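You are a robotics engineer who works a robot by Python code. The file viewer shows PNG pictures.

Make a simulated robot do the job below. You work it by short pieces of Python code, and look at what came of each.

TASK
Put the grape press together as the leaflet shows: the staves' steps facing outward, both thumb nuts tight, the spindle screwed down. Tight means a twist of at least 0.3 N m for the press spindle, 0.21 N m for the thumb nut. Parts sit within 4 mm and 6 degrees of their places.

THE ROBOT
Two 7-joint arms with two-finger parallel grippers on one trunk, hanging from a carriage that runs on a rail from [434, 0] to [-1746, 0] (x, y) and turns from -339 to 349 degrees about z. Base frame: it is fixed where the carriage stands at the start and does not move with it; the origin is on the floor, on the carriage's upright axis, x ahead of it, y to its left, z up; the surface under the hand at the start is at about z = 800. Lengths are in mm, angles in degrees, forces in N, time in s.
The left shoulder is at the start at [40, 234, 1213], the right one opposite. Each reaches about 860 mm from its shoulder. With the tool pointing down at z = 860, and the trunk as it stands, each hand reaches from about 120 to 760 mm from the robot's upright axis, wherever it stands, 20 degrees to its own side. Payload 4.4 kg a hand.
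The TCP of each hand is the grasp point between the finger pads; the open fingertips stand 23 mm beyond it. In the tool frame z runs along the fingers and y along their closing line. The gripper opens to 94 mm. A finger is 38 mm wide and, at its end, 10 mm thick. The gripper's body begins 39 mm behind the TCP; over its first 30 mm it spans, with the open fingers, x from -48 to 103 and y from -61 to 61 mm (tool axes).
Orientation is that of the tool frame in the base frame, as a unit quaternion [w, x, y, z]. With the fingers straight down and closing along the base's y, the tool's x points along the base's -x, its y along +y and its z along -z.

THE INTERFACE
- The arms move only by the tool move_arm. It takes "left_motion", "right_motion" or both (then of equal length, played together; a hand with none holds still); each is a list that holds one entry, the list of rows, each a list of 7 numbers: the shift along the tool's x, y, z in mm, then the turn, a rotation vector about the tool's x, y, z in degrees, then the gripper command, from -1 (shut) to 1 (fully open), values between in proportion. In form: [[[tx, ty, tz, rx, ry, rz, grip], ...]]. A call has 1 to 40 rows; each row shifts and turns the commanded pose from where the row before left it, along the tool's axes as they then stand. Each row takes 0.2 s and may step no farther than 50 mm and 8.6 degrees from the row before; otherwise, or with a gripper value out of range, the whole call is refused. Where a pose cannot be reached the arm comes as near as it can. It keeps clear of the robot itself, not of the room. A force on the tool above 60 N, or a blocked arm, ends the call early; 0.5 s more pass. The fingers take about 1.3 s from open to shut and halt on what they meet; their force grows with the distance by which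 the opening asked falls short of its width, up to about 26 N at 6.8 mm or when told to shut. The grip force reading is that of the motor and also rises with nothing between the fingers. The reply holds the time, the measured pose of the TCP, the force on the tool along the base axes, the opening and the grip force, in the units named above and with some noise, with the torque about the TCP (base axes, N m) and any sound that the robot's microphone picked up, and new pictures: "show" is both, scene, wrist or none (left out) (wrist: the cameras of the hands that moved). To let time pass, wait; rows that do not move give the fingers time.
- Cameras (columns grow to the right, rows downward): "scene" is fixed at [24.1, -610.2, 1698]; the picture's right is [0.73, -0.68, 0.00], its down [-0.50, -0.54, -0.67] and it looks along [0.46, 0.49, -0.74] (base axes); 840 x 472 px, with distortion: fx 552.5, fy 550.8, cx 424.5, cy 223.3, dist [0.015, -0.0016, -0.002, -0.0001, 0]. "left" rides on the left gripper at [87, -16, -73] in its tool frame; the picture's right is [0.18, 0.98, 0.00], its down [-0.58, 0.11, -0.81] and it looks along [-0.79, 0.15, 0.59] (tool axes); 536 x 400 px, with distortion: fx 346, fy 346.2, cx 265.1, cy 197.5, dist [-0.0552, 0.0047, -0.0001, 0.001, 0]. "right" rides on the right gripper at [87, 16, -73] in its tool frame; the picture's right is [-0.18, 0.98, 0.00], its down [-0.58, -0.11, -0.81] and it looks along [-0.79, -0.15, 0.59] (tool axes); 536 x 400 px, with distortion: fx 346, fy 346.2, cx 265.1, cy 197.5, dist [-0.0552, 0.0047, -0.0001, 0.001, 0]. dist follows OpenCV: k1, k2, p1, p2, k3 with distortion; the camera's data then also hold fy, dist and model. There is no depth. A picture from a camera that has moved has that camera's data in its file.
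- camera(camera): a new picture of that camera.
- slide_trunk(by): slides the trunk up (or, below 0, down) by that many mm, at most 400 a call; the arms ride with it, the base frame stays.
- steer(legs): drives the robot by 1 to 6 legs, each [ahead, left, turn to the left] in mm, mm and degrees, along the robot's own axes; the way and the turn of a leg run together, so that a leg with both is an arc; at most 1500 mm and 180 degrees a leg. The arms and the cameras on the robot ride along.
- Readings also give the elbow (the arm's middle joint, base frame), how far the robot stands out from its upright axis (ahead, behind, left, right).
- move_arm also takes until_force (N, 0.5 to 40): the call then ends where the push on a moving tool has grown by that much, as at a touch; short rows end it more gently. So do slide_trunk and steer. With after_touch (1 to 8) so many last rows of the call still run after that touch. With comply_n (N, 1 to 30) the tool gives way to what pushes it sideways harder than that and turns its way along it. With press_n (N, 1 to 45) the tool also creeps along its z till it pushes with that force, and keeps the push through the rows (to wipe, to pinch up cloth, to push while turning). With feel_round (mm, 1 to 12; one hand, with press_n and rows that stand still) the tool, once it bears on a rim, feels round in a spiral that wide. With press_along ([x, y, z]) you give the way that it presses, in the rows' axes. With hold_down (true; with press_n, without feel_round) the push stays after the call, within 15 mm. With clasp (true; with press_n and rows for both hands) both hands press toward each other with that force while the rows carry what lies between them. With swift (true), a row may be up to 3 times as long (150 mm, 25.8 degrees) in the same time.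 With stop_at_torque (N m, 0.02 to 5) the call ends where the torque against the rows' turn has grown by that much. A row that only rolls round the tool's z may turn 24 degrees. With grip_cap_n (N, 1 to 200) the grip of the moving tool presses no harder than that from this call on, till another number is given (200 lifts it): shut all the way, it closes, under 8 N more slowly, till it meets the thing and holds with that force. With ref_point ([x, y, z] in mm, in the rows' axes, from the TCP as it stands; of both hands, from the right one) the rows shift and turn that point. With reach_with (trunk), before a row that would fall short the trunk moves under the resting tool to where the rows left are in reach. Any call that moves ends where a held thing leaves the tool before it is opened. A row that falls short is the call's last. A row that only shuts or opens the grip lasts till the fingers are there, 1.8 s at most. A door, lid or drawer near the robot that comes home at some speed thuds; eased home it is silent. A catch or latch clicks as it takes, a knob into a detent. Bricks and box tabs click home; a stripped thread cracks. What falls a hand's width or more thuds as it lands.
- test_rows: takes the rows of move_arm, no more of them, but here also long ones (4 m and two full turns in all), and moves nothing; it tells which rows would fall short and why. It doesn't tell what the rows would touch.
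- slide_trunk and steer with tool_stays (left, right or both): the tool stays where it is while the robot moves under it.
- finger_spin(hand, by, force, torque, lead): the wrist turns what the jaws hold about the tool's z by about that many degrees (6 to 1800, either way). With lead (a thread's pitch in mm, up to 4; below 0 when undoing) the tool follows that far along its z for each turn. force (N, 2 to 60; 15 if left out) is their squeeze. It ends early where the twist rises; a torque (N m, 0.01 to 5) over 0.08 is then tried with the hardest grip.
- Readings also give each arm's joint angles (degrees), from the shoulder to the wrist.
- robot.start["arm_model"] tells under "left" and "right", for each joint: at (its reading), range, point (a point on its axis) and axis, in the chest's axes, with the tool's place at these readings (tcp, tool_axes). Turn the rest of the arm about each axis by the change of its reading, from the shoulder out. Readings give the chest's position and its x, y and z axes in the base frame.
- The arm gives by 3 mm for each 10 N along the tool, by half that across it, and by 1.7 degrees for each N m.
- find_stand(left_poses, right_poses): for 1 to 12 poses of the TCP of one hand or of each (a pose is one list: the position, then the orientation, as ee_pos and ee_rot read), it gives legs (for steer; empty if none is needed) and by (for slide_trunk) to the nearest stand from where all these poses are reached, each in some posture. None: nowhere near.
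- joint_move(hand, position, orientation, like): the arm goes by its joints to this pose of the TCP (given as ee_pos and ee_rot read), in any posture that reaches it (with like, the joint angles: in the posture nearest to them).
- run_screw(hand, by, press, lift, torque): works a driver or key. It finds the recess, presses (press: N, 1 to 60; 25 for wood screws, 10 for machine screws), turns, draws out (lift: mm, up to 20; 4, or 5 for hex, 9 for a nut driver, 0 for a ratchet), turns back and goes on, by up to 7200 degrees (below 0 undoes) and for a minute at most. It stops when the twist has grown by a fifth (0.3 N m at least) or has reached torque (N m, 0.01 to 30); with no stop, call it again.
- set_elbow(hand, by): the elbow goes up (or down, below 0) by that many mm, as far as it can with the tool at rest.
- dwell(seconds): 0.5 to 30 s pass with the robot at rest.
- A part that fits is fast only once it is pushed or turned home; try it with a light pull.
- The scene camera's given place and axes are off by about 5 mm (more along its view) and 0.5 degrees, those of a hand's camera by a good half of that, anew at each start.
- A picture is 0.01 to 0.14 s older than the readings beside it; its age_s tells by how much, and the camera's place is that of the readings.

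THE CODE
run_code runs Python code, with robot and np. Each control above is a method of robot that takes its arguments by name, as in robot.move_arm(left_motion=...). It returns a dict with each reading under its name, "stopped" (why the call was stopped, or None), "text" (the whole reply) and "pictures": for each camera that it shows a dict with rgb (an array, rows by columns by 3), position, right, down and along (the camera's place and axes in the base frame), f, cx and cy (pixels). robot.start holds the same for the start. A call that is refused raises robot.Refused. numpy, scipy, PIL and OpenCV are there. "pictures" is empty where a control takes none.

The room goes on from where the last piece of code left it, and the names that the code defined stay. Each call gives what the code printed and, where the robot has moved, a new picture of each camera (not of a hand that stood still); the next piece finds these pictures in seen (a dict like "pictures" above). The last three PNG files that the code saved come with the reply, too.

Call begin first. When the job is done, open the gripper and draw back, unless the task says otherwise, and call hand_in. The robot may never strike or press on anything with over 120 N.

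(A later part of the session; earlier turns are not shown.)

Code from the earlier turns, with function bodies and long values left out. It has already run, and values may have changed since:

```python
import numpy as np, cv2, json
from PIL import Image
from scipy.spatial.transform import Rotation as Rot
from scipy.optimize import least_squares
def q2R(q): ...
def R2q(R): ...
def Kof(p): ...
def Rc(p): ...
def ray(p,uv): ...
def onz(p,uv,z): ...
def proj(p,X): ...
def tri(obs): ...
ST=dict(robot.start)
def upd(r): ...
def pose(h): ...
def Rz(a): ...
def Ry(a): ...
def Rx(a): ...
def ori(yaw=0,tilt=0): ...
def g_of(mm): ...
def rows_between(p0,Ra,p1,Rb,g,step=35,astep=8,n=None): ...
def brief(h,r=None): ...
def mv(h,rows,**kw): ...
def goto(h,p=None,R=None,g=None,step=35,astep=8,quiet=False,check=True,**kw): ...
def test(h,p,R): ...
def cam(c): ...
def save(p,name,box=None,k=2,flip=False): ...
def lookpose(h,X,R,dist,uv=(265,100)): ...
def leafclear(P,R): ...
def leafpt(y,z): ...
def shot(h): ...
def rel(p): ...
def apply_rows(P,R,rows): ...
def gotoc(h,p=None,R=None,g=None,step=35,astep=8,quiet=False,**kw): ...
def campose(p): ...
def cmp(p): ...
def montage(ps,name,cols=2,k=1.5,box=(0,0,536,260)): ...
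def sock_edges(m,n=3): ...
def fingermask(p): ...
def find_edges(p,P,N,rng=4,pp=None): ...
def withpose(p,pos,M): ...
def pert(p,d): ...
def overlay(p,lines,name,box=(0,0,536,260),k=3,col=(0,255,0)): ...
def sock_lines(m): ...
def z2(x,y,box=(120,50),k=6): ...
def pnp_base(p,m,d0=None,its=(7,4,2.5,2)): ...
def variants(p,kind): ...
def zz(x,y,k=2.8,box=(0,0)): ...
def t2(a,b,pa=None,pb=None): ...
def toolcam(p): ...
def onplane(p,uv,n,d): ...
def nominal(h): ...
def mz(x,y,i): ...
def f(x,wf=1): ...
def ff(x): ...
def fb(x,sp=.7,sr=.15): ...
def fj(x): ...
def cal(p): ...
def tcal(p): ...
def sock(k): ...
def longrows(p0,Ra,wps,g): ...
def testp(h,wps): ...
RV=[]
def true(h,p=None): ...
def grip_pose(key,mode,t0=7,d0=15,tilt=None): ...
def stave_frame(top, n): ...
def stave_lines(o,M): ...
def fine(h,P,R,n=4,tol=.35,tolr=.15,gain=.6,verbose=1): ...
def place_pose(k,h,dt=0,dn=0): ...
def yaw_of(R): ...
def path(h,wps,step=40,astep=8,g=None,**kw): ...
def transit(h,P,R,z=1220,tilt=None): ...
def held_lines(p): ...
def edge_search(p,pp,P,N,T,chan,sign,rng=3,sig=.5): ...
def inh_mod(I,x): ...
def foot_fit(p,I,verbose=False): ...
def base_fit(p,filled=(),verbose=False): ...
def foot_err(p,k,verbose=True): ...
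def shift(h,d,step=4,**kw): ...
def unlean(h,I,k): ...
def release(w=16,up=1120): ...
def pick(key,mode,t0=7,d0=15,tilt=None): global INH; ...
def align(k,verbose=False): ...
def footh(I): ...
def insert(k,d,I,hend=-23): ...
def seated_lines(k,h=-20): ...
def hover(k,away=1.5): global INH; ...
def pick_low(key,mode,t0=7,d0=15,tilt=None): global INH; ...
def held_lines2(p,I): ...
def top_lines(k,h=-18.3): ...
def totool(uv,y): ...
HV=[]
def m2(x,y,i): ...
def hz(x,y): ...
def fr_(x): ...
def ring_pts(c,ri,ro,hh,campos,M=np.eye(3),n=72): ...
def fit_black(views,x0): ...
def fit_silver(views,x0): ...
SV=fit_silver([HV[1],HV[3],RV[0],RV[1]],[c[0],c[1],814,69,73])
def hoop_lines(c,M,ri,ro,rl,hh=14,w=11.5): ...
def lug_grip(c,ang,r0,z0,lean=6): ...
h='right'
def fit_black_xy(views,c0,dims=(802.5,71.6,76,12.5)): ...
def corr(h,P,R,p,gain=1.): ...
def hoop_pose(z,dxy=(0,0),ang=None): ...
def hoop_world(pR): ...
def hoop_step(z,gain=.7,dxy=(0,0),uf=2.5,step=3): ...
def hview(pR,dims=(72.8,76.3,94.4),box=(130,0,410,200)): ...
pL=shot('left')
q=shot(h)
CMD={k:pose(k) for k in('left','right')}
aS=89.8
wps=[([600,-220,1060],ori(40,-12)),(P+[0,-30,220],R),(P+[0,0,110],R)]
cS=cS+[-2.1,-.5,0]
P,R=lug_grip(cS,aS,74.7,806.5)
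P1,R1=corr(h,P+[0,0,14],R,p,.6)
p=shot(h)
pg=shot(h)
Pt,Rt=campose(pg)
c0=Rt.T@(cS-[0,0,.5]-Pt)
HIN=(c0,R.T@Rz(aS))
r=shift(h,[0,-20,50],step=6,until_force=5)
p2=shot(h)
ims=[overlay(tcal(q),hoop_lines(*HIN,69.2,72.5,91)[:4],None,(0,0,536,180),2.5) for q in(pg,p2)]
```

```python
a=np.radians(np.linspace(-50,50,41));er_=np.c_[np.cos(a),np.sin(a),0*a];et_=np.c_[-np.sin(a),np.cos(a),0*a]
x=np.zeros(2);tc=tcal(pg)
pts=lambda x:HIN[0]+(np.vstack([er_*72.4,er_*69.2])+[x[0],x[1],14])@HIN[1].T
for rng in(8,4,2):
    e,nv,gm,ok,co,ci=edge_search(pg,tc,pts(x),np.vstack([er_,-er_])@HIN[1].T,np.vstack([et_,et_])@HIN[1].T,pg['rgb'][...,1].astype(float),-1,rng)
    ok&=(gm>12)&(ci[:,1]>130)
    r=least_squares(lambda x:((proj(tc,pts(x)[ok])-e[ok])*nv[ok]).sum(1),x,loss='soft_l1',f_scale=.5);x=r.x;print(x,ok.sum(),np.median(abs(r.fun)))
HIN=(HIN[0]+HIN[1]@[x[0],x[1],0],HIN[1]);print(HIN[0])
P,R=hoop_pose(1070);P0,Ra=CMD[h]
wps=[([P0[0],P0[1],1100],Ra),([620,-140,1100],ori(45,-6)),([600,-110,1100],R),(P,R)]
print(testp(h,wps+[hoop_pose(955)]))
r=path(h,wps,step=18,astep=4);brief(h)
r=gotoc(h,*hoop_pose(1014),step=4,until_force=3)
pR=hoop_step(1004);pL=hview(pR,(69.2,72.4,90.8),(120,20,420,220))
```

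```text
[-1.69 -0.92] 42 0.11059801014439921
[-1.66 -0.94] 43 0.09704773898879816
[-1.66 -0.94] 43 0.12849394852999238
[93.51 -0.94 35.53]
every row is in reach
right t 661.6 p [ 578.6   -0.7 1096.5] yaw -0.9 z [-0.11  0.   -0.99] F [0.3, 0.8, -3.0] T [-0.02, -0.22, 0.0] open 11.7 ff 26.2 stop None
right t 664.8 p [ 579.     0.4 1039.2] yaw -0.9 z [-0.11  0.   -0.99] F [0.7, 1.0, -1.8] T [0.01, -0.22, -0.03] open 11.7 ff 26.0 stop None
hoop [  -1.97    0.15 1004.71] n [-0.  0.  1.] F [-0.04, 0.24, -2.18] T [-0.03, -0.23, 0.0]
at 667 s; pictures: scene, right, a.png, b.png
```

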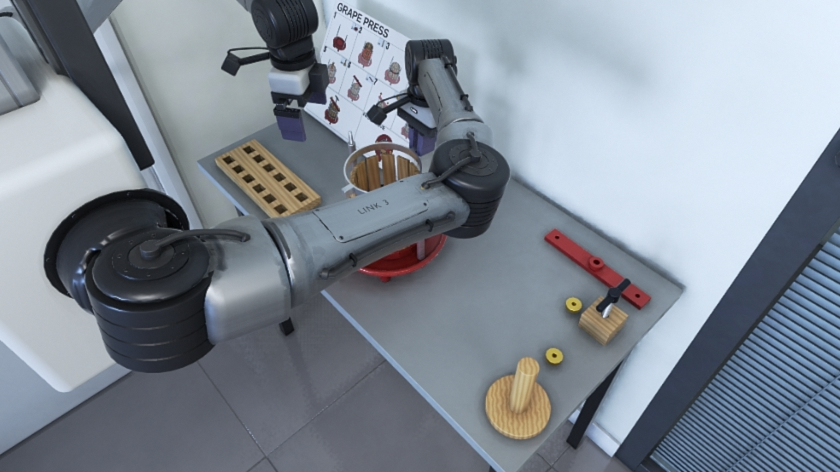

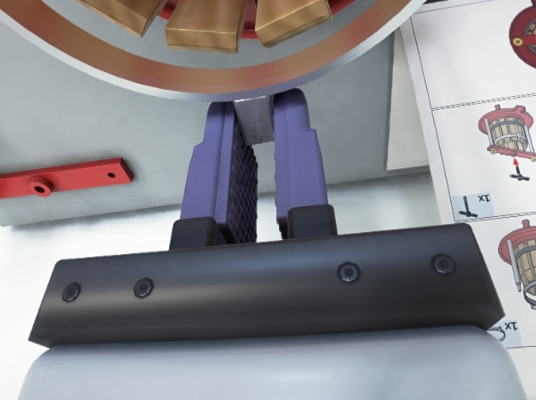

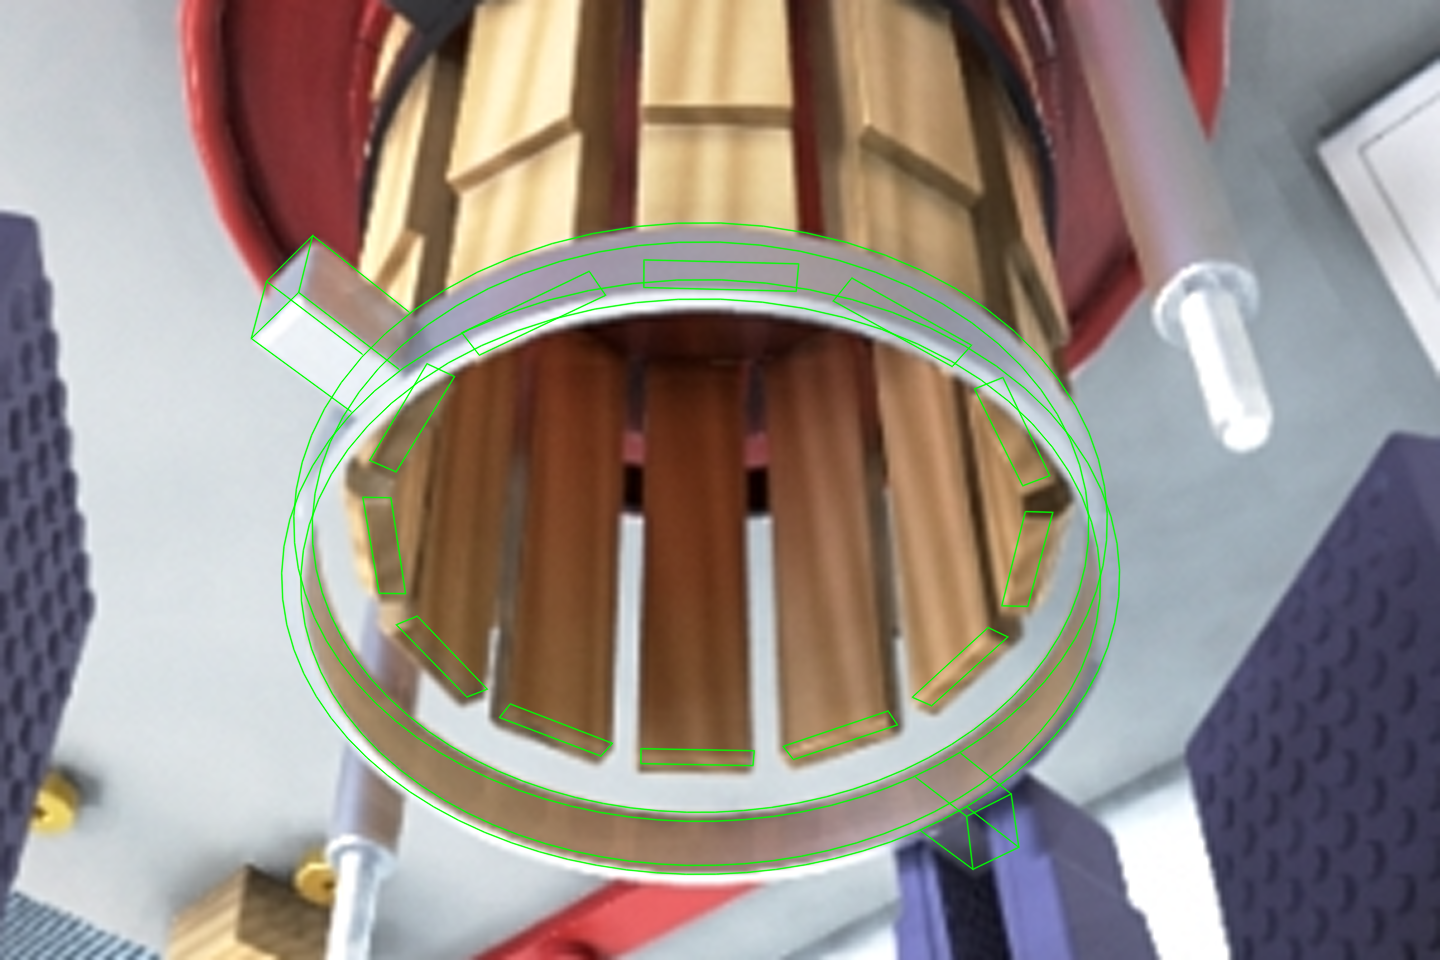

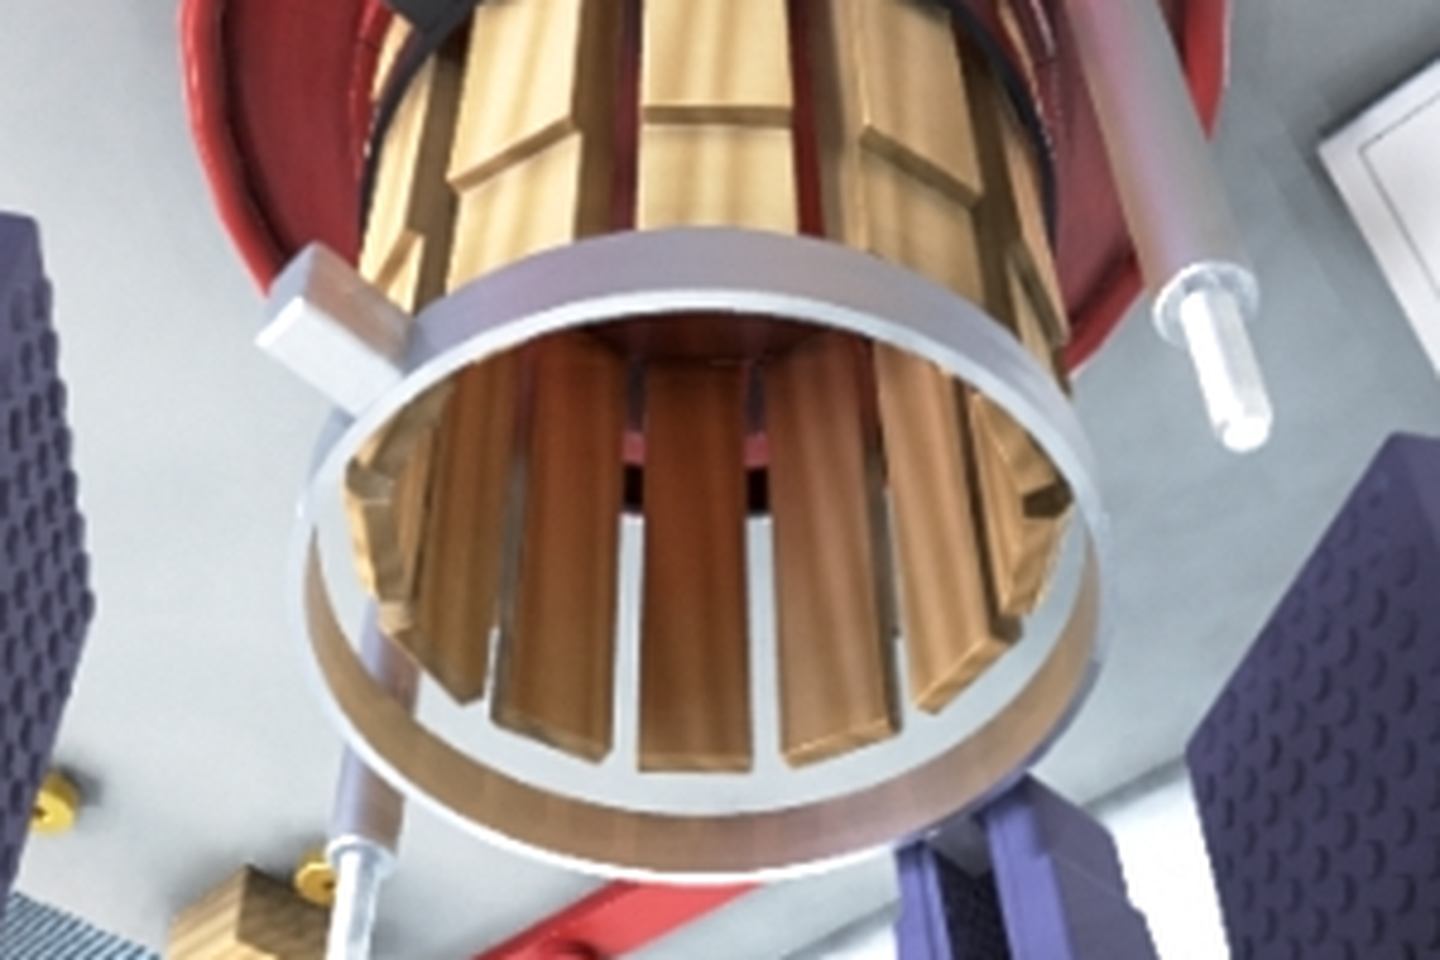

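```python
pR=hoop_step(998,gain=.8,step=2)
pR=hoop_step(984,gain=.6,step=1.5)
if not ST['stopped']:
    pR=hoop_step(954,gain=.5,step=1.5)
pL=hview(pR,(69.2,72.4,90.8),(120,0,420,200))
```

```text
hoop [  0.88  -0.12 998.83] n [0. 0. 1.] F [0.32, -0.1, -2.55] T [-0.02, -0.22, 0.05] 
hoop [  0.9    0.53 982.85] n [0. 0. 1.] F [-0.12, -0.04, -2.32] T [-0.02, -0.2, 0.0] 
hoop [ -0.51  -1.06 964.36] n [ 0.01 -0.01  1.  ] F [-0.3, -0.3, -0.77] T [-0.08, 0.18, -0.05] STOP
at 678 s; pictures: scene, right, a.png, b.png
```

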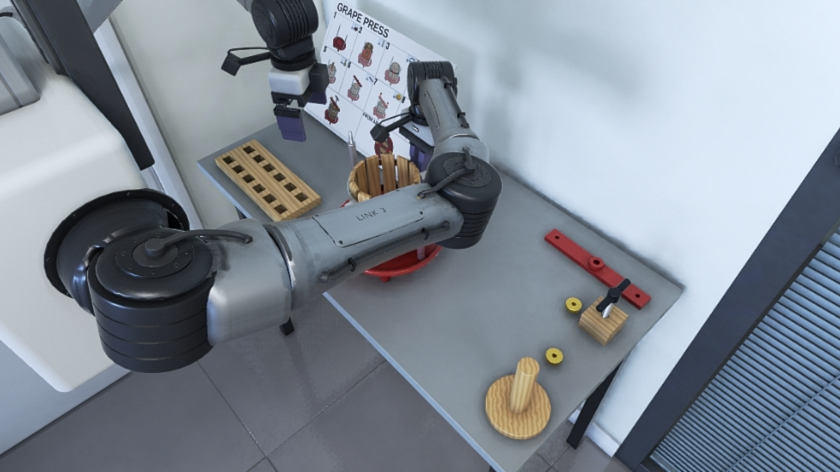

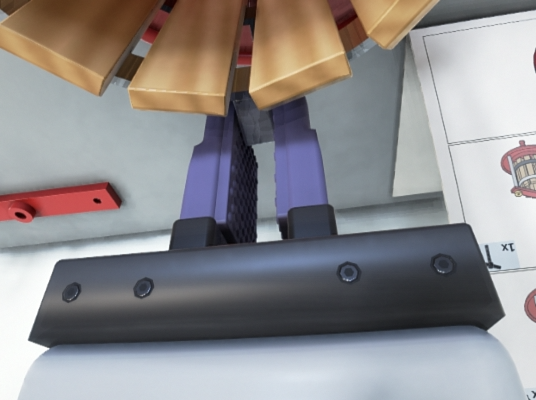

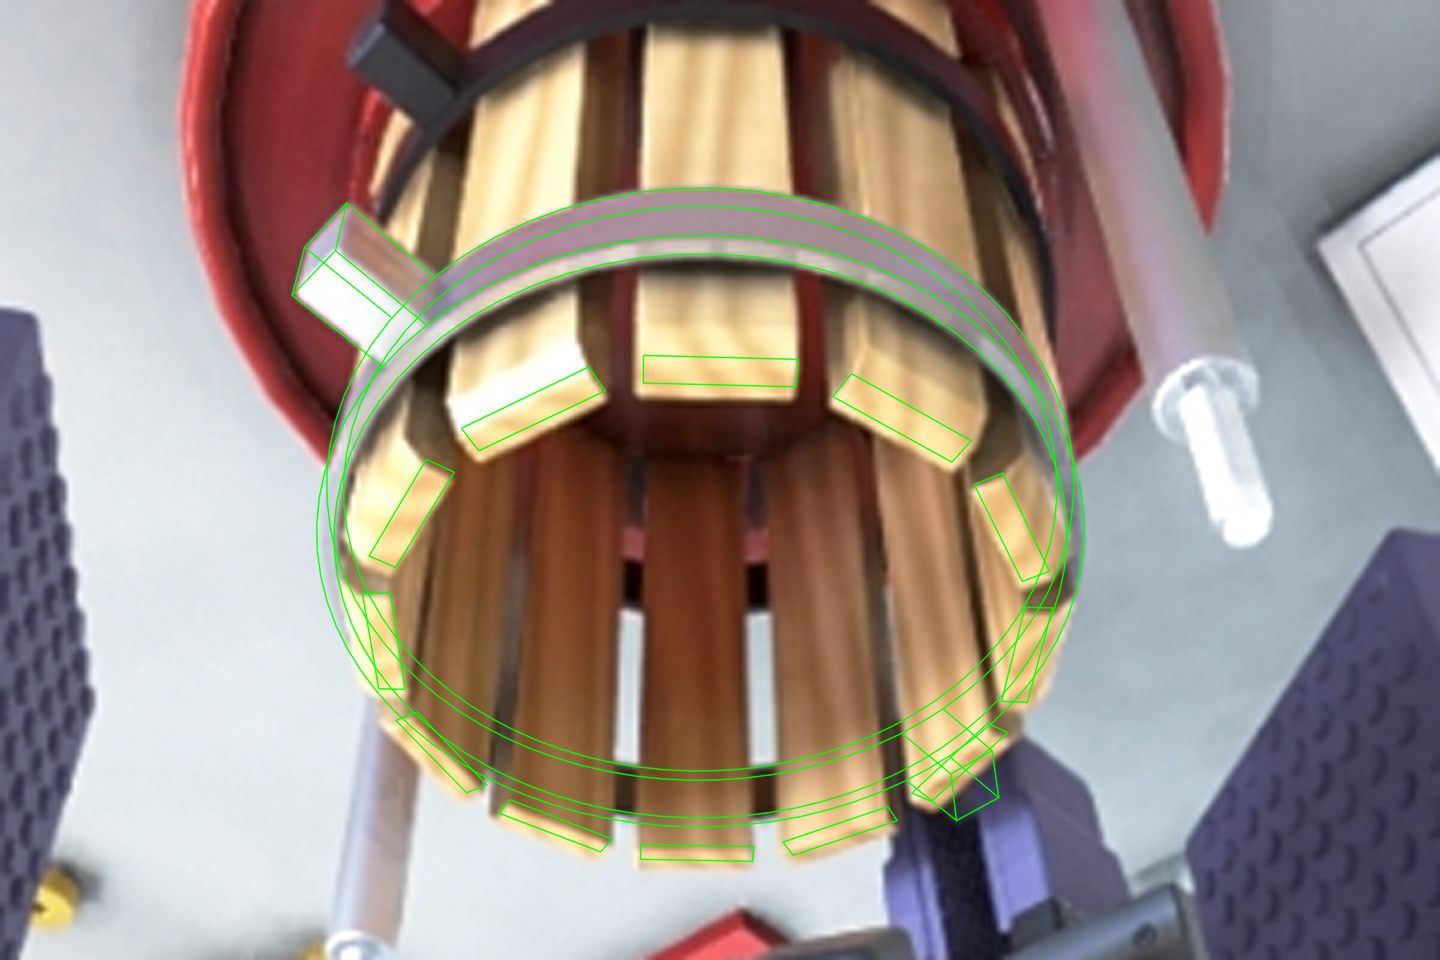

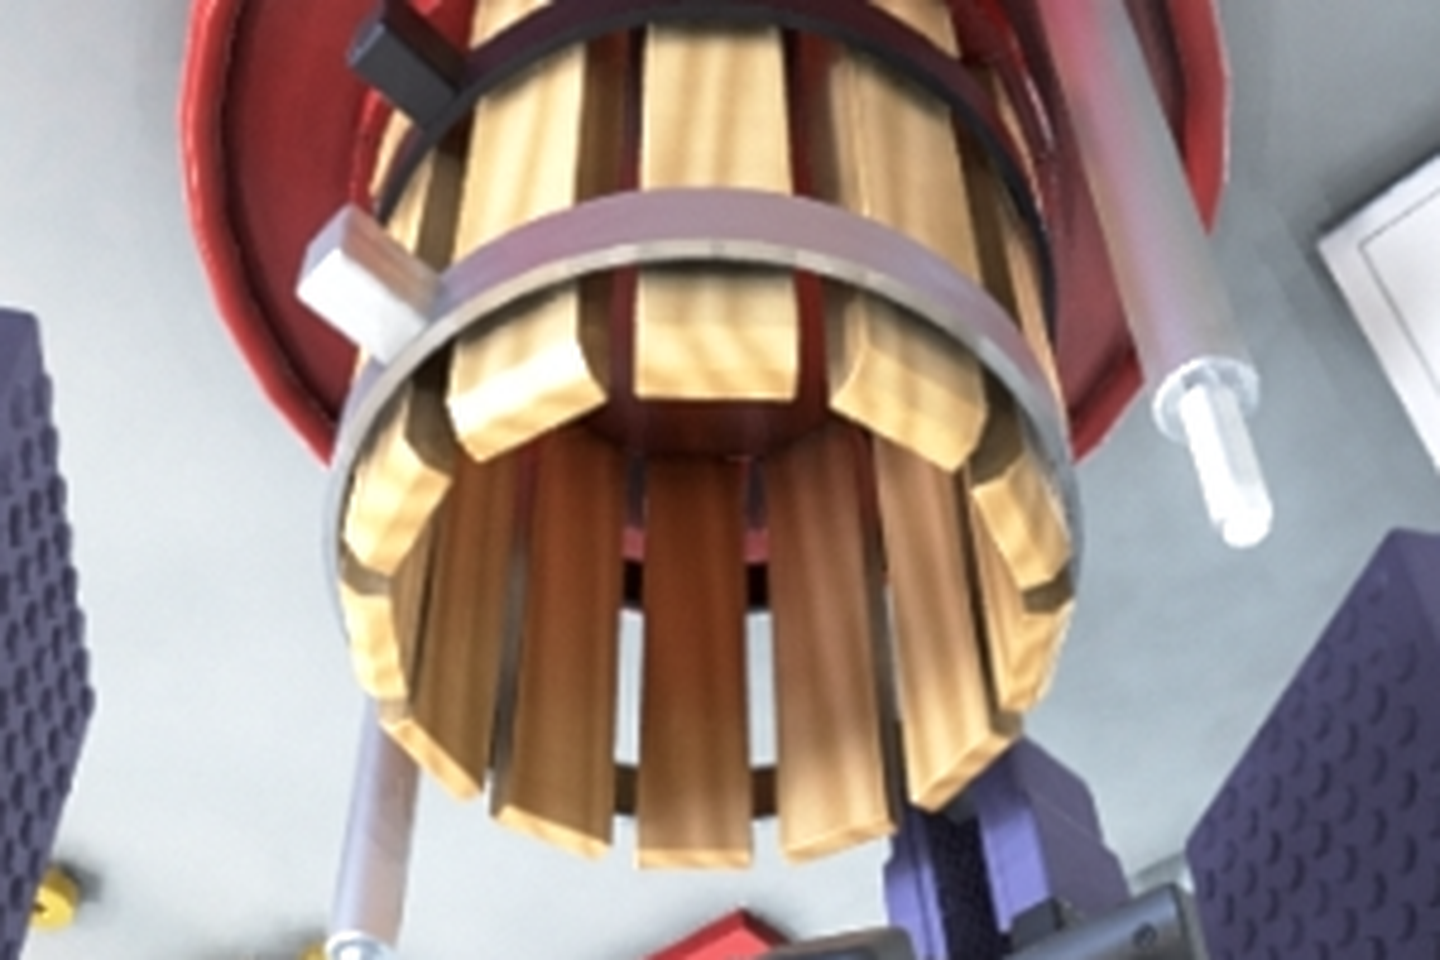

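```python
gotoc(h,g=g_of(20));upd(robot.dwell(seconds=.5))
r=shift(h,[3,0,20],step=3,until_force=3);print(r['stopped'])
r=shift(h,[2,0,100],step=10);
pL=shot('left');save(pL,'c.png',(120,0,420,200),4.8)
path(h,[([560,-230,1110],ori(10,-10)),([350,-400,1080],ori(10,-12))],g=1)
PV=[shot(h)]
gotoc(h,[300,-400,1020],ori(5,-8),quiet=True);PV.append(shot(h))
montage(PV,'a.png',cols=1,k=2.6,box=(0,0,536,240))
```

```text
right t 678.9 p [579.8  -0.6 987.4] yaw -0.9 z [-0.1  -0.   -0.99] F [-0.3, 0.0, -0.7] T [0.0, 0.0, 0.04] open 19.6 ff 0.1 stop None
None
at 689 s; pictures: scene, right, c.png, a.png
```

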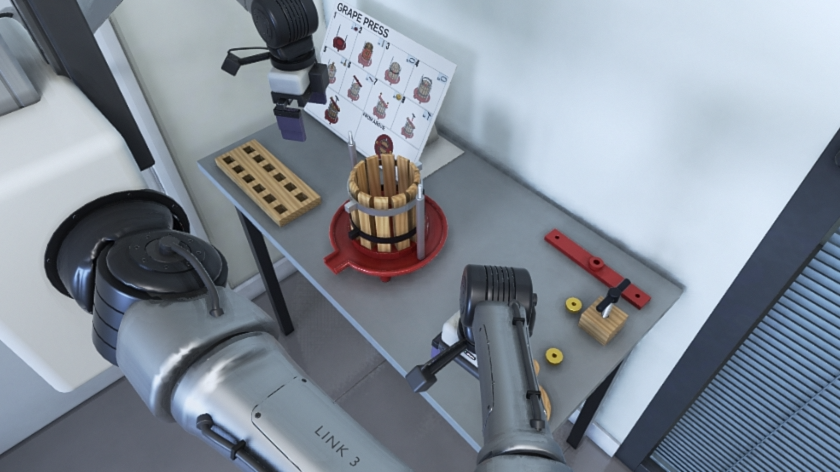

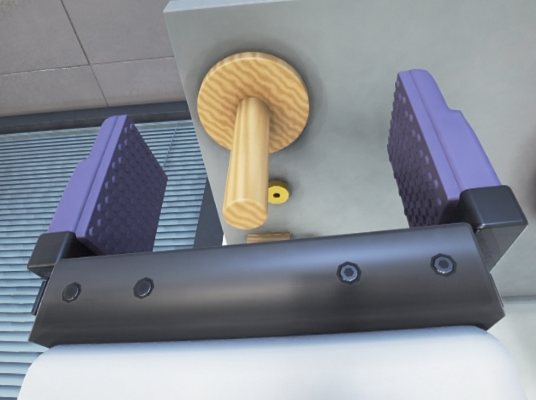

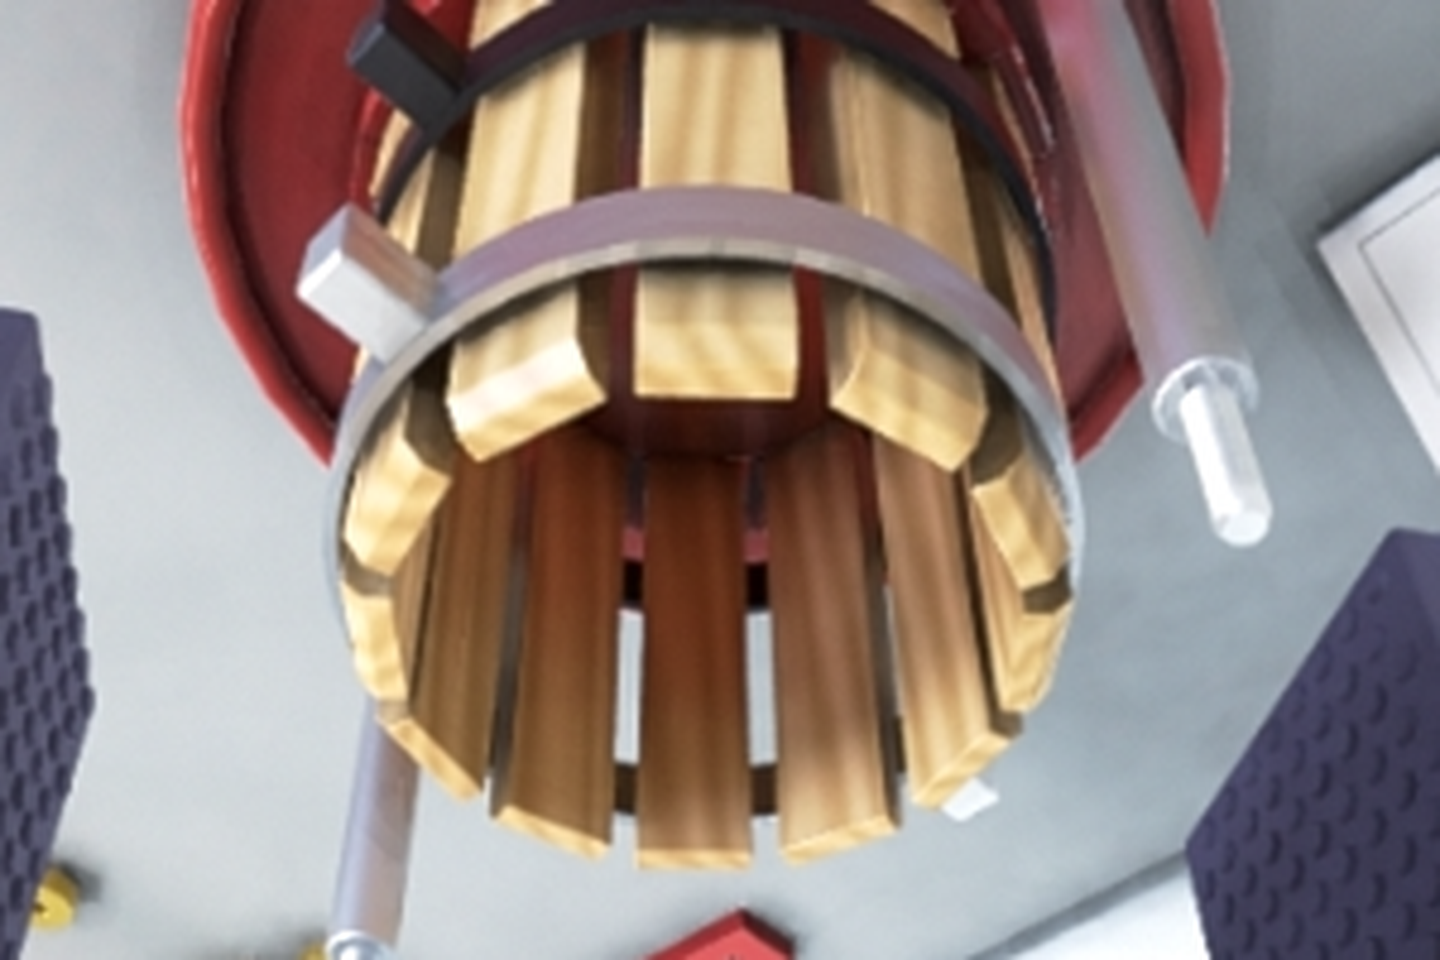

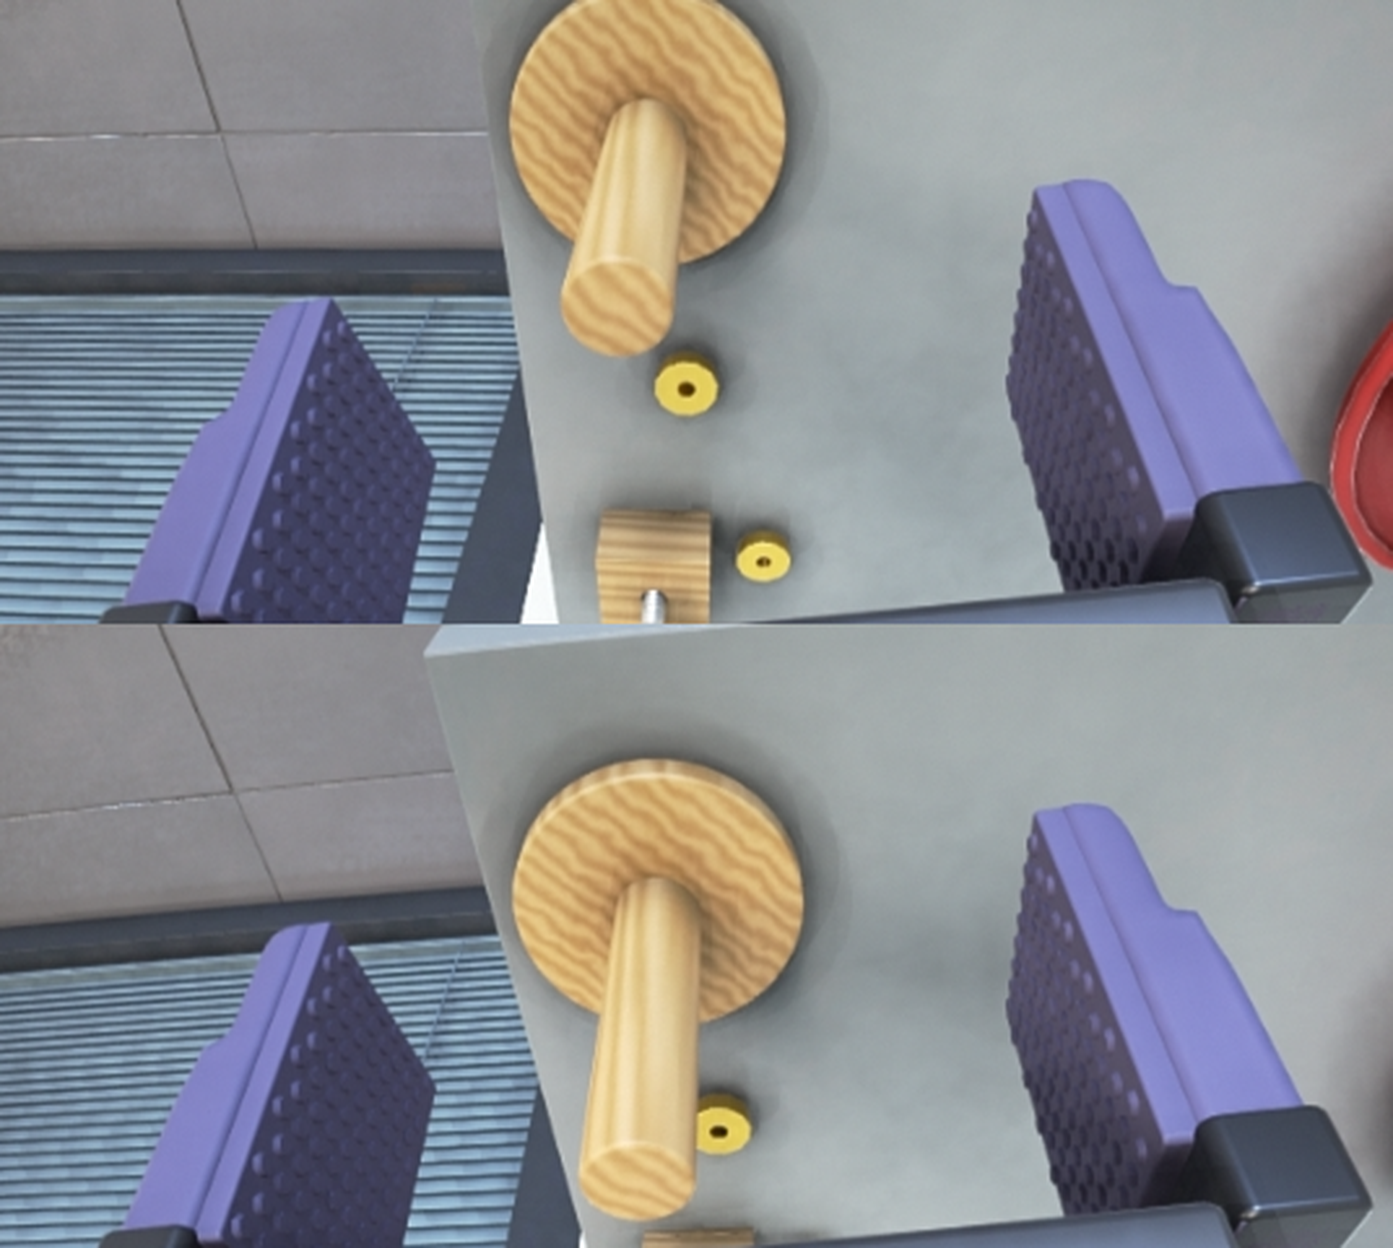

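```python
X,e=tri([(cal(PV[0]),zz(618,308,2.6)),(cal(PV[1]),zz(638,1182-624,2.6)),(cal(RV[0]),m2(64,79,0))]);print(X,e)
def disc_pts(c,r_,hh,campos,M=np.eye(3),n=72):
    P,N,T=ring_pts(c,1,r_,hh,campos,M,n);return P[:n],N[:n],T[:n]
x=np.array([X[0],X[1],54,14.]);views=[PV[0],PV[1],RV[3],HV[0]]
for rng in(6,3,2):
    Ed=[]
    for p in views:
        pc=cal(p);P,N,T=disc_pts(np.r_[x[:2],801],x[2],x[3],pc['position']);ch=p['rgb'][...,0].astype(float)-p['rgb'][...,2]
        e,nv,gm,ok,co,ci=edge_search(p,pc,P,N,T,ch,-1,rng);ok&=(gm>10)&(abs(co[:,0]-co[:,2])<25)&(ci[:,0]-ci[:,2]>45);Ed.append((pc,e,nv,ok))
    r=least_squares(lambda x:np.concatenate([((proj(pc,disc_pts(np.r_[x[:2],801],x[2],x[3],pc['position'])[0][ok])-e[ok])*nv[ok]).sum(1) for pc,e,nv,ok in Ed]),x,loss='soft_l1',f_scale=.5);x=r.x
print(x,[int(E[3].sum()) for E in Ed],np.median(abs(r.fun)));PL=x.copy()
def circ(c,r_,M=np.eye(3)): return [c+M@[r_*np.cos(t),r_*np.sin(t),0] for t in np.linspace(0,2*np.pi,61)]
def plate_lines(c,M=np.eye(3)): return [circ(c,PL[2],M),circ(c+M@[0,0,PL[3]],PL[2],M),circ(c+M@[0,0,PL[3]],15,M),circ(c+M@[0,0,147],15,M)]
overlay(cal(PV[1]),plate_lines(np.r_[PL[:2],801]),'a.png',(160,30,360,240),5)
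```

```text
[ 401.02 -423.98  947.55] [array([ 0.8, -1.1]), array([ 0.5, -0.9]), array([-1.3,  1.9])]
[ 402.97 -424.11   53.62   13.98] [49, 63, 46, 29] 0.4766714533228731
at 689 s; pictures: a.png
```

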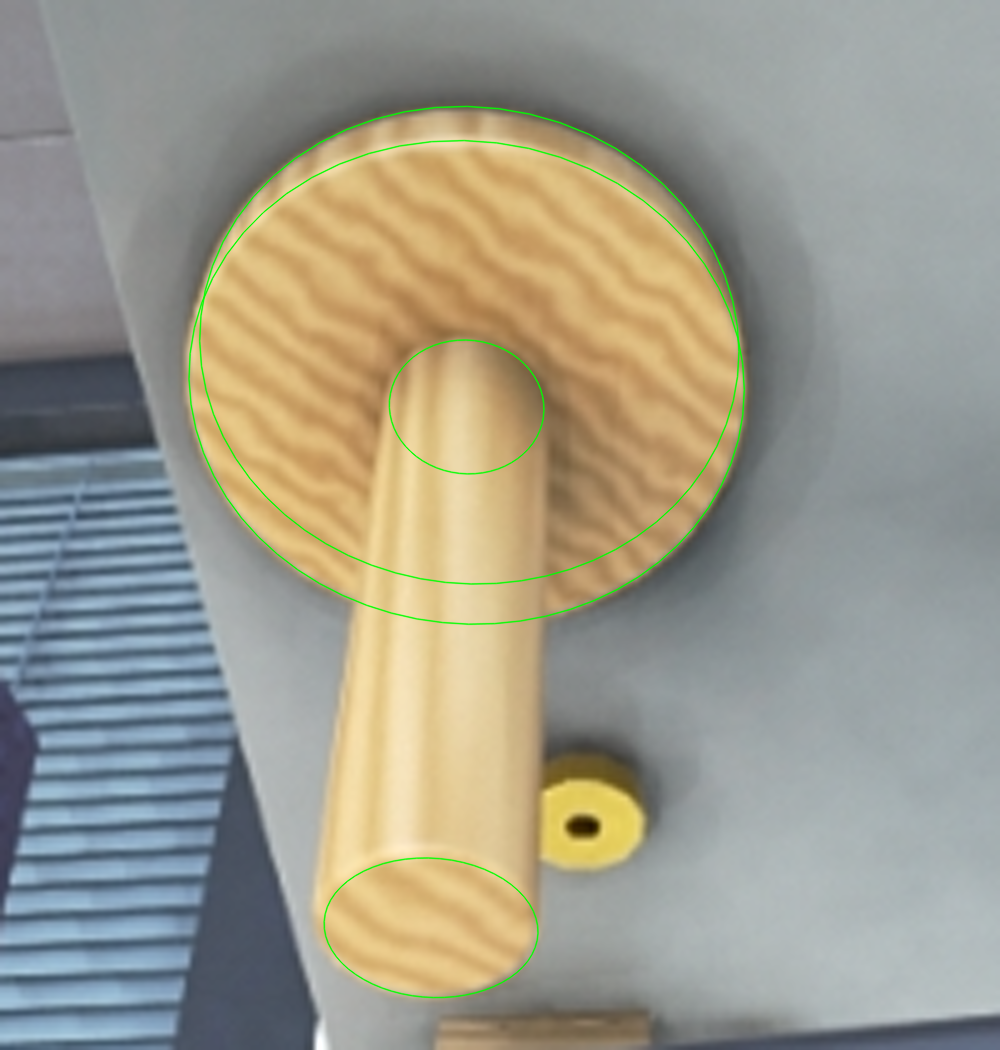

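```python
cP=np.array([402.5,-424.1,801.]);R=ori(0,0);P=np.r_[cP[:2],936.]
path(h,[([330,-410,1050],R),(P+[0,0,90],R)],g=g_of(60),step=25);gotoc(h,P+[0,0,55],R,step=6)
p=shot(h);Pt,Rt=campose(p);print(P+[0,0,55]-Pt)
def plate_lines(c,M=np.eye(3)): return [circ(c,54,M),circ(c+M@[0,0,14],54,M),circ(c+M@[0,0,14],16,M),circ(c+M@[0,0,146],16,M)]
overlay(cal(p),plate_lines(cP),'a.png',(120,0,420,220),4.5)
```

```text
right t 692.6 p [ 403.4 -424.6  989.2] yaw 0.2 z [ 0.01  0.   -1.  ] F [-0.1, -1.3, -0.1] T [-0.01, -0.03, 0.02] open 60.0 ff 0.0 stop None
[-0.27 -0.46  1.41]
at 693 s; pictures: scene, right, a.png
```

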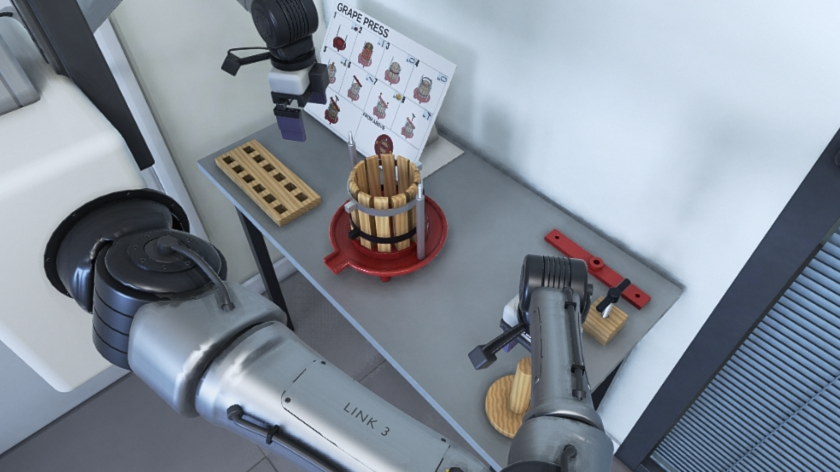

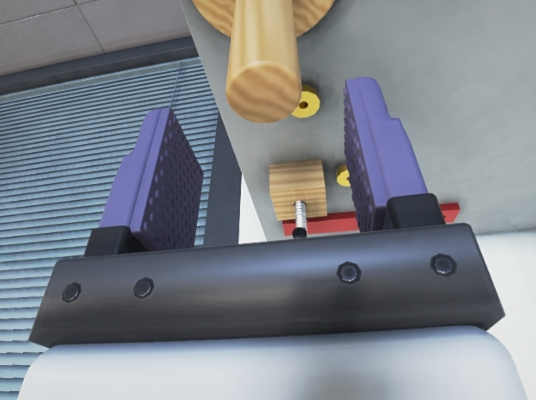

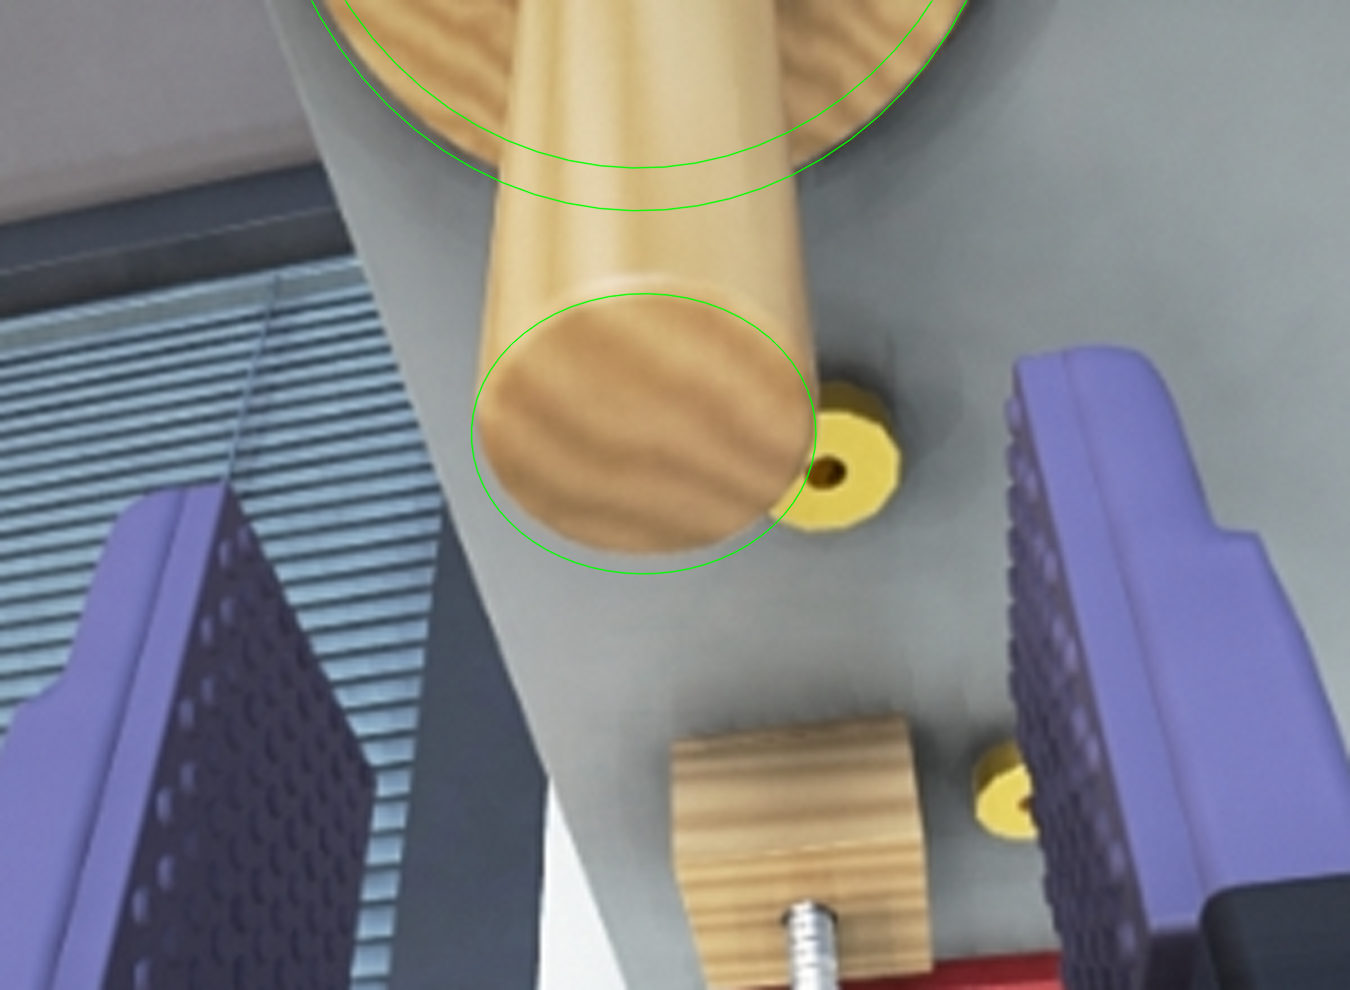

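```python
cP=np.array([401.8,-424.0,801.]);P=np.r_[cP[:2],935.]
P1,R1=corr(h,P+[0,0,55],R,p,.8);r=gotoc(h,P1-[0,0,55],R1,step=5,until_force=4)
assert not r['stopped']
gotoc(h,g=-1);pg=shot(h);Pt,Rt=campose(pg)
c0=Rt.T@(cP-Pt);print(c0);HIN=(c0,Rt.T@np.eye(3))
r=shift(h,[0,0,15],step=3);p2=shot(h);print(ST['right_mean force'])
path('left',[([370,130,1170],ori(-55,0))],step=20)
ANG=0;P,R=hoop_pose(1065);P0,Ra=CMD[h]
wps=[([P0[0],P0[1],1120],Ra),([470,-250,1200],R),(P,R)];print(P,testp(h,wps+[hoop_pose(865)]))
r=path(h,wps,step=25);brief(h)
r=gotoc(h,*hoop_pose(1015),step=5,until_force=3)
pR=hoop_step(1004)
pL=shot('left');overlay(cal(pL),plate_lines(*hoop_world(pR))+sum([top_lines(k) for k in range(12)],[]),'a.png',(120,0,420,220),4.5)
```

```text
right t 695.7 p [ 404.9 -423.7  934.3] yaw 0.2 z [ 0.01  0.   -1.  ] F [0.1, 0.3, 0.6] T [0.0, -0.01, -0.01] open 60.0 ff 0.2 stop None
right t 696.7 p [ 404.9 -423.7  934.4] yaw 0.2 z [ 0.01  0.   -1.  ] F [-0.6, -0.5, -0.5] T [0.02, -0.03, -0.03] open 31.4 ff 25.5 stop None
[  2.1    0.67 133.54]
[0.09, -0.16, -1.6]
[ 483.51   -0.78 1198.55] every row is in reach
right t 705.9 p [ 480.8   -1.2 1198.4] yaw 0.2 z [ 0.01  0.01 -1.  ] F [0.4, 0.4, -0.6] T [0.01, -0.01, -0.01] open 31.4 ff 26.2 stop None
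right t 708.2 p [ 482.3    0.7 1148.6] yaw 0.2 z [ 0.01  0.01 -1.  ] F [-0.1, -0.4, -1.5] T [0.03, -0.02, 0.02] open 31.4 ff 26.6 stop None
hoop [   1.08   -0.3  1003.89] n [-0.   -0.01  1.  ] F [-0.08, -0.4, -1.55] T [0.0, 0.01, 0.01]
at 711 s; pictures: scene, right, left, a.png
```

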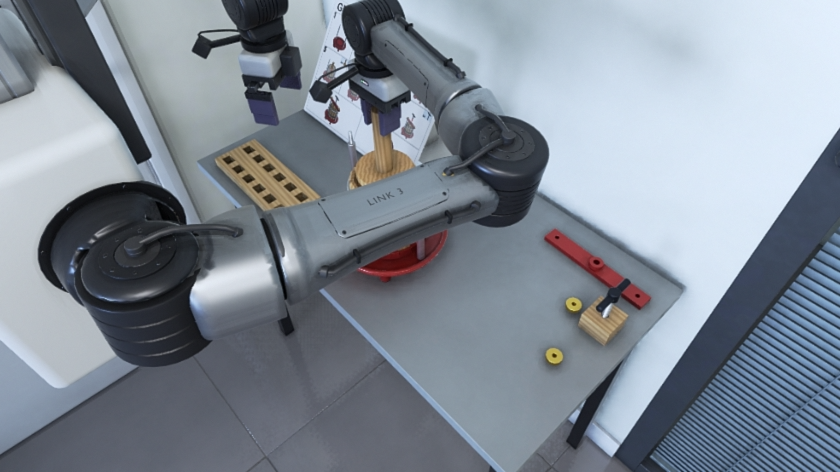

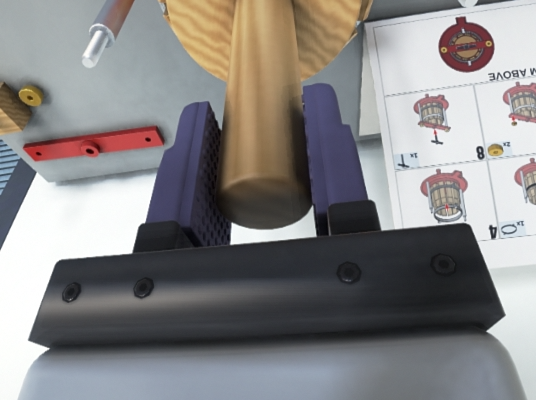

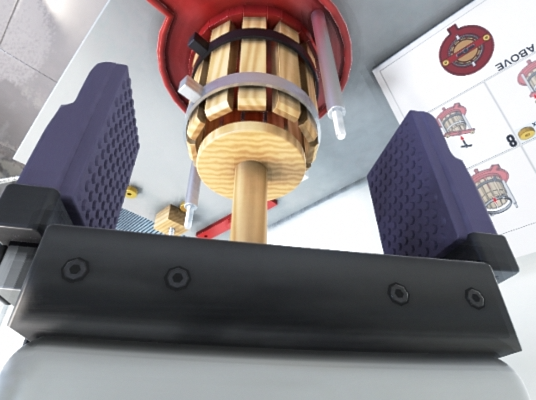

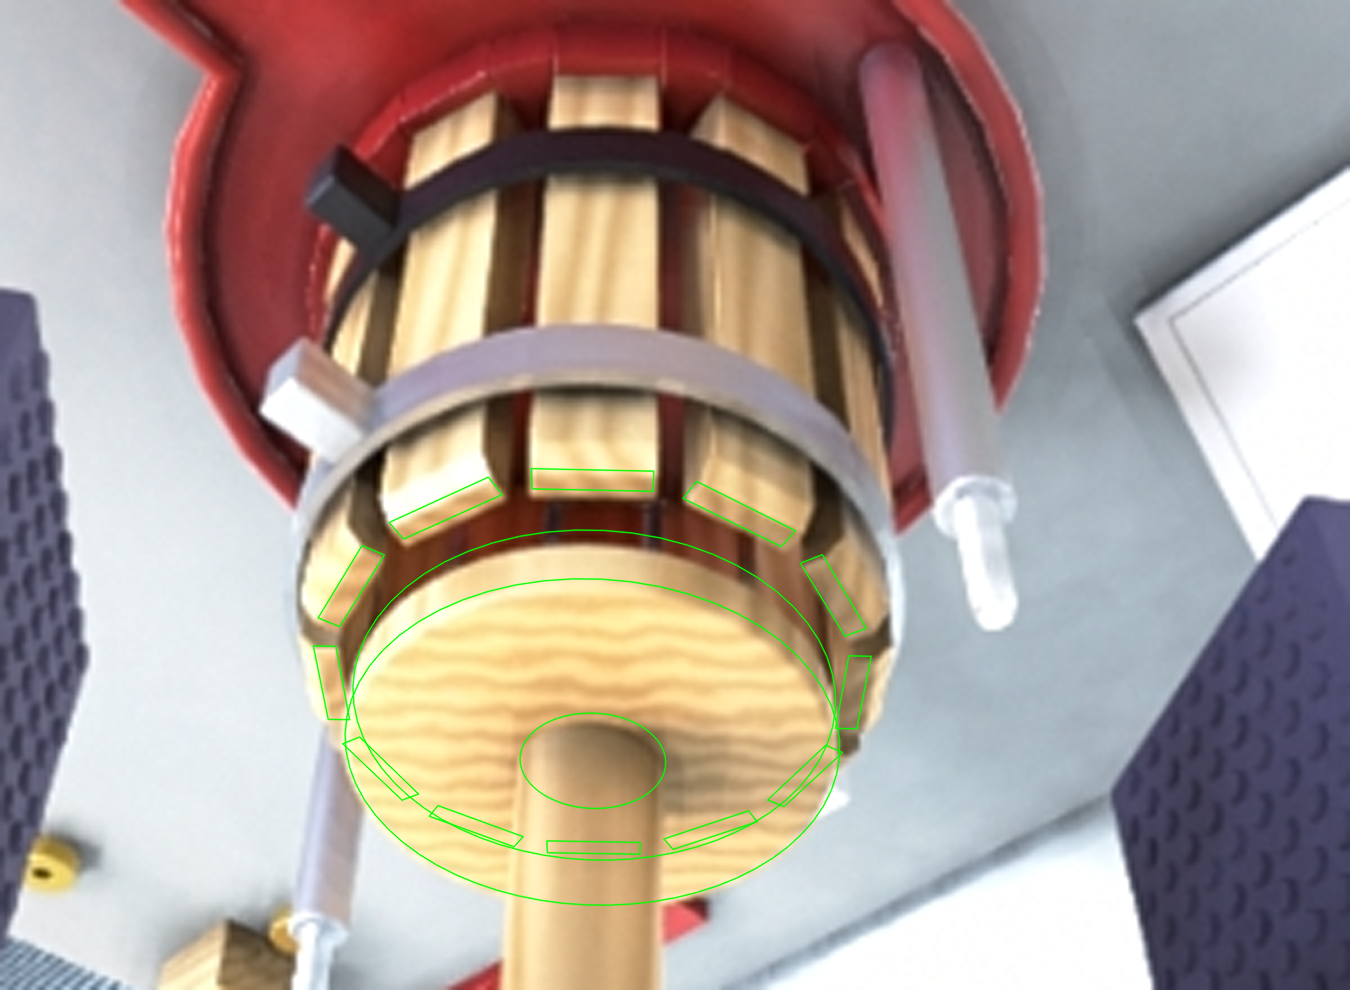

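```python
for z,st in((985,1.5),(940,4),(895,4),(872,3),(858,1.5)):
    pR=hoop_step(z,gain=.6,step=st,dxy=(-.3,.3))
    c,M=hoop_world(pR)
    if c[2]>z+4: break
pL=shot('left');overlay(cal(pL),plate_lines(*hoop_world(pR))[2:]+sum([top_lines(k) for k in range(12)],[]),'a.png',(120,0,420,240),4.5)
```

```text
hoop [  2.41   0.61 984.92] n [-0.01  0.    1.  ] F [-0.21, 0.41, -1.42] T [0.0, -0.01, -0.02] 
hoop [  0.59   0.81 939.2 ] n [ 0. -0.  1.] F [-0.27, -0.17, -1.75] T [-0.04, 0.01, -0.03] 
hoop [ -1.46   1.3  894.53] n [ 0. -0.  1.] F [-0.15, -0.39, -1.64] T [0.01, 0.02, 0.0] 
hoop [  1.1    0.26 872.95] n [ 0. -0.  1.] F [0.14, -0.11, -1.5] T [-0.01, -0.04, 0.02] 
hoop [  1.57   0.24 866.39] n [ 0. -0.  1.] F [-0.12, 0.05, -1.81] T [0.0, 0.03, 0.0] STOP
at 729 s; pictures: scene, right, a.png
```

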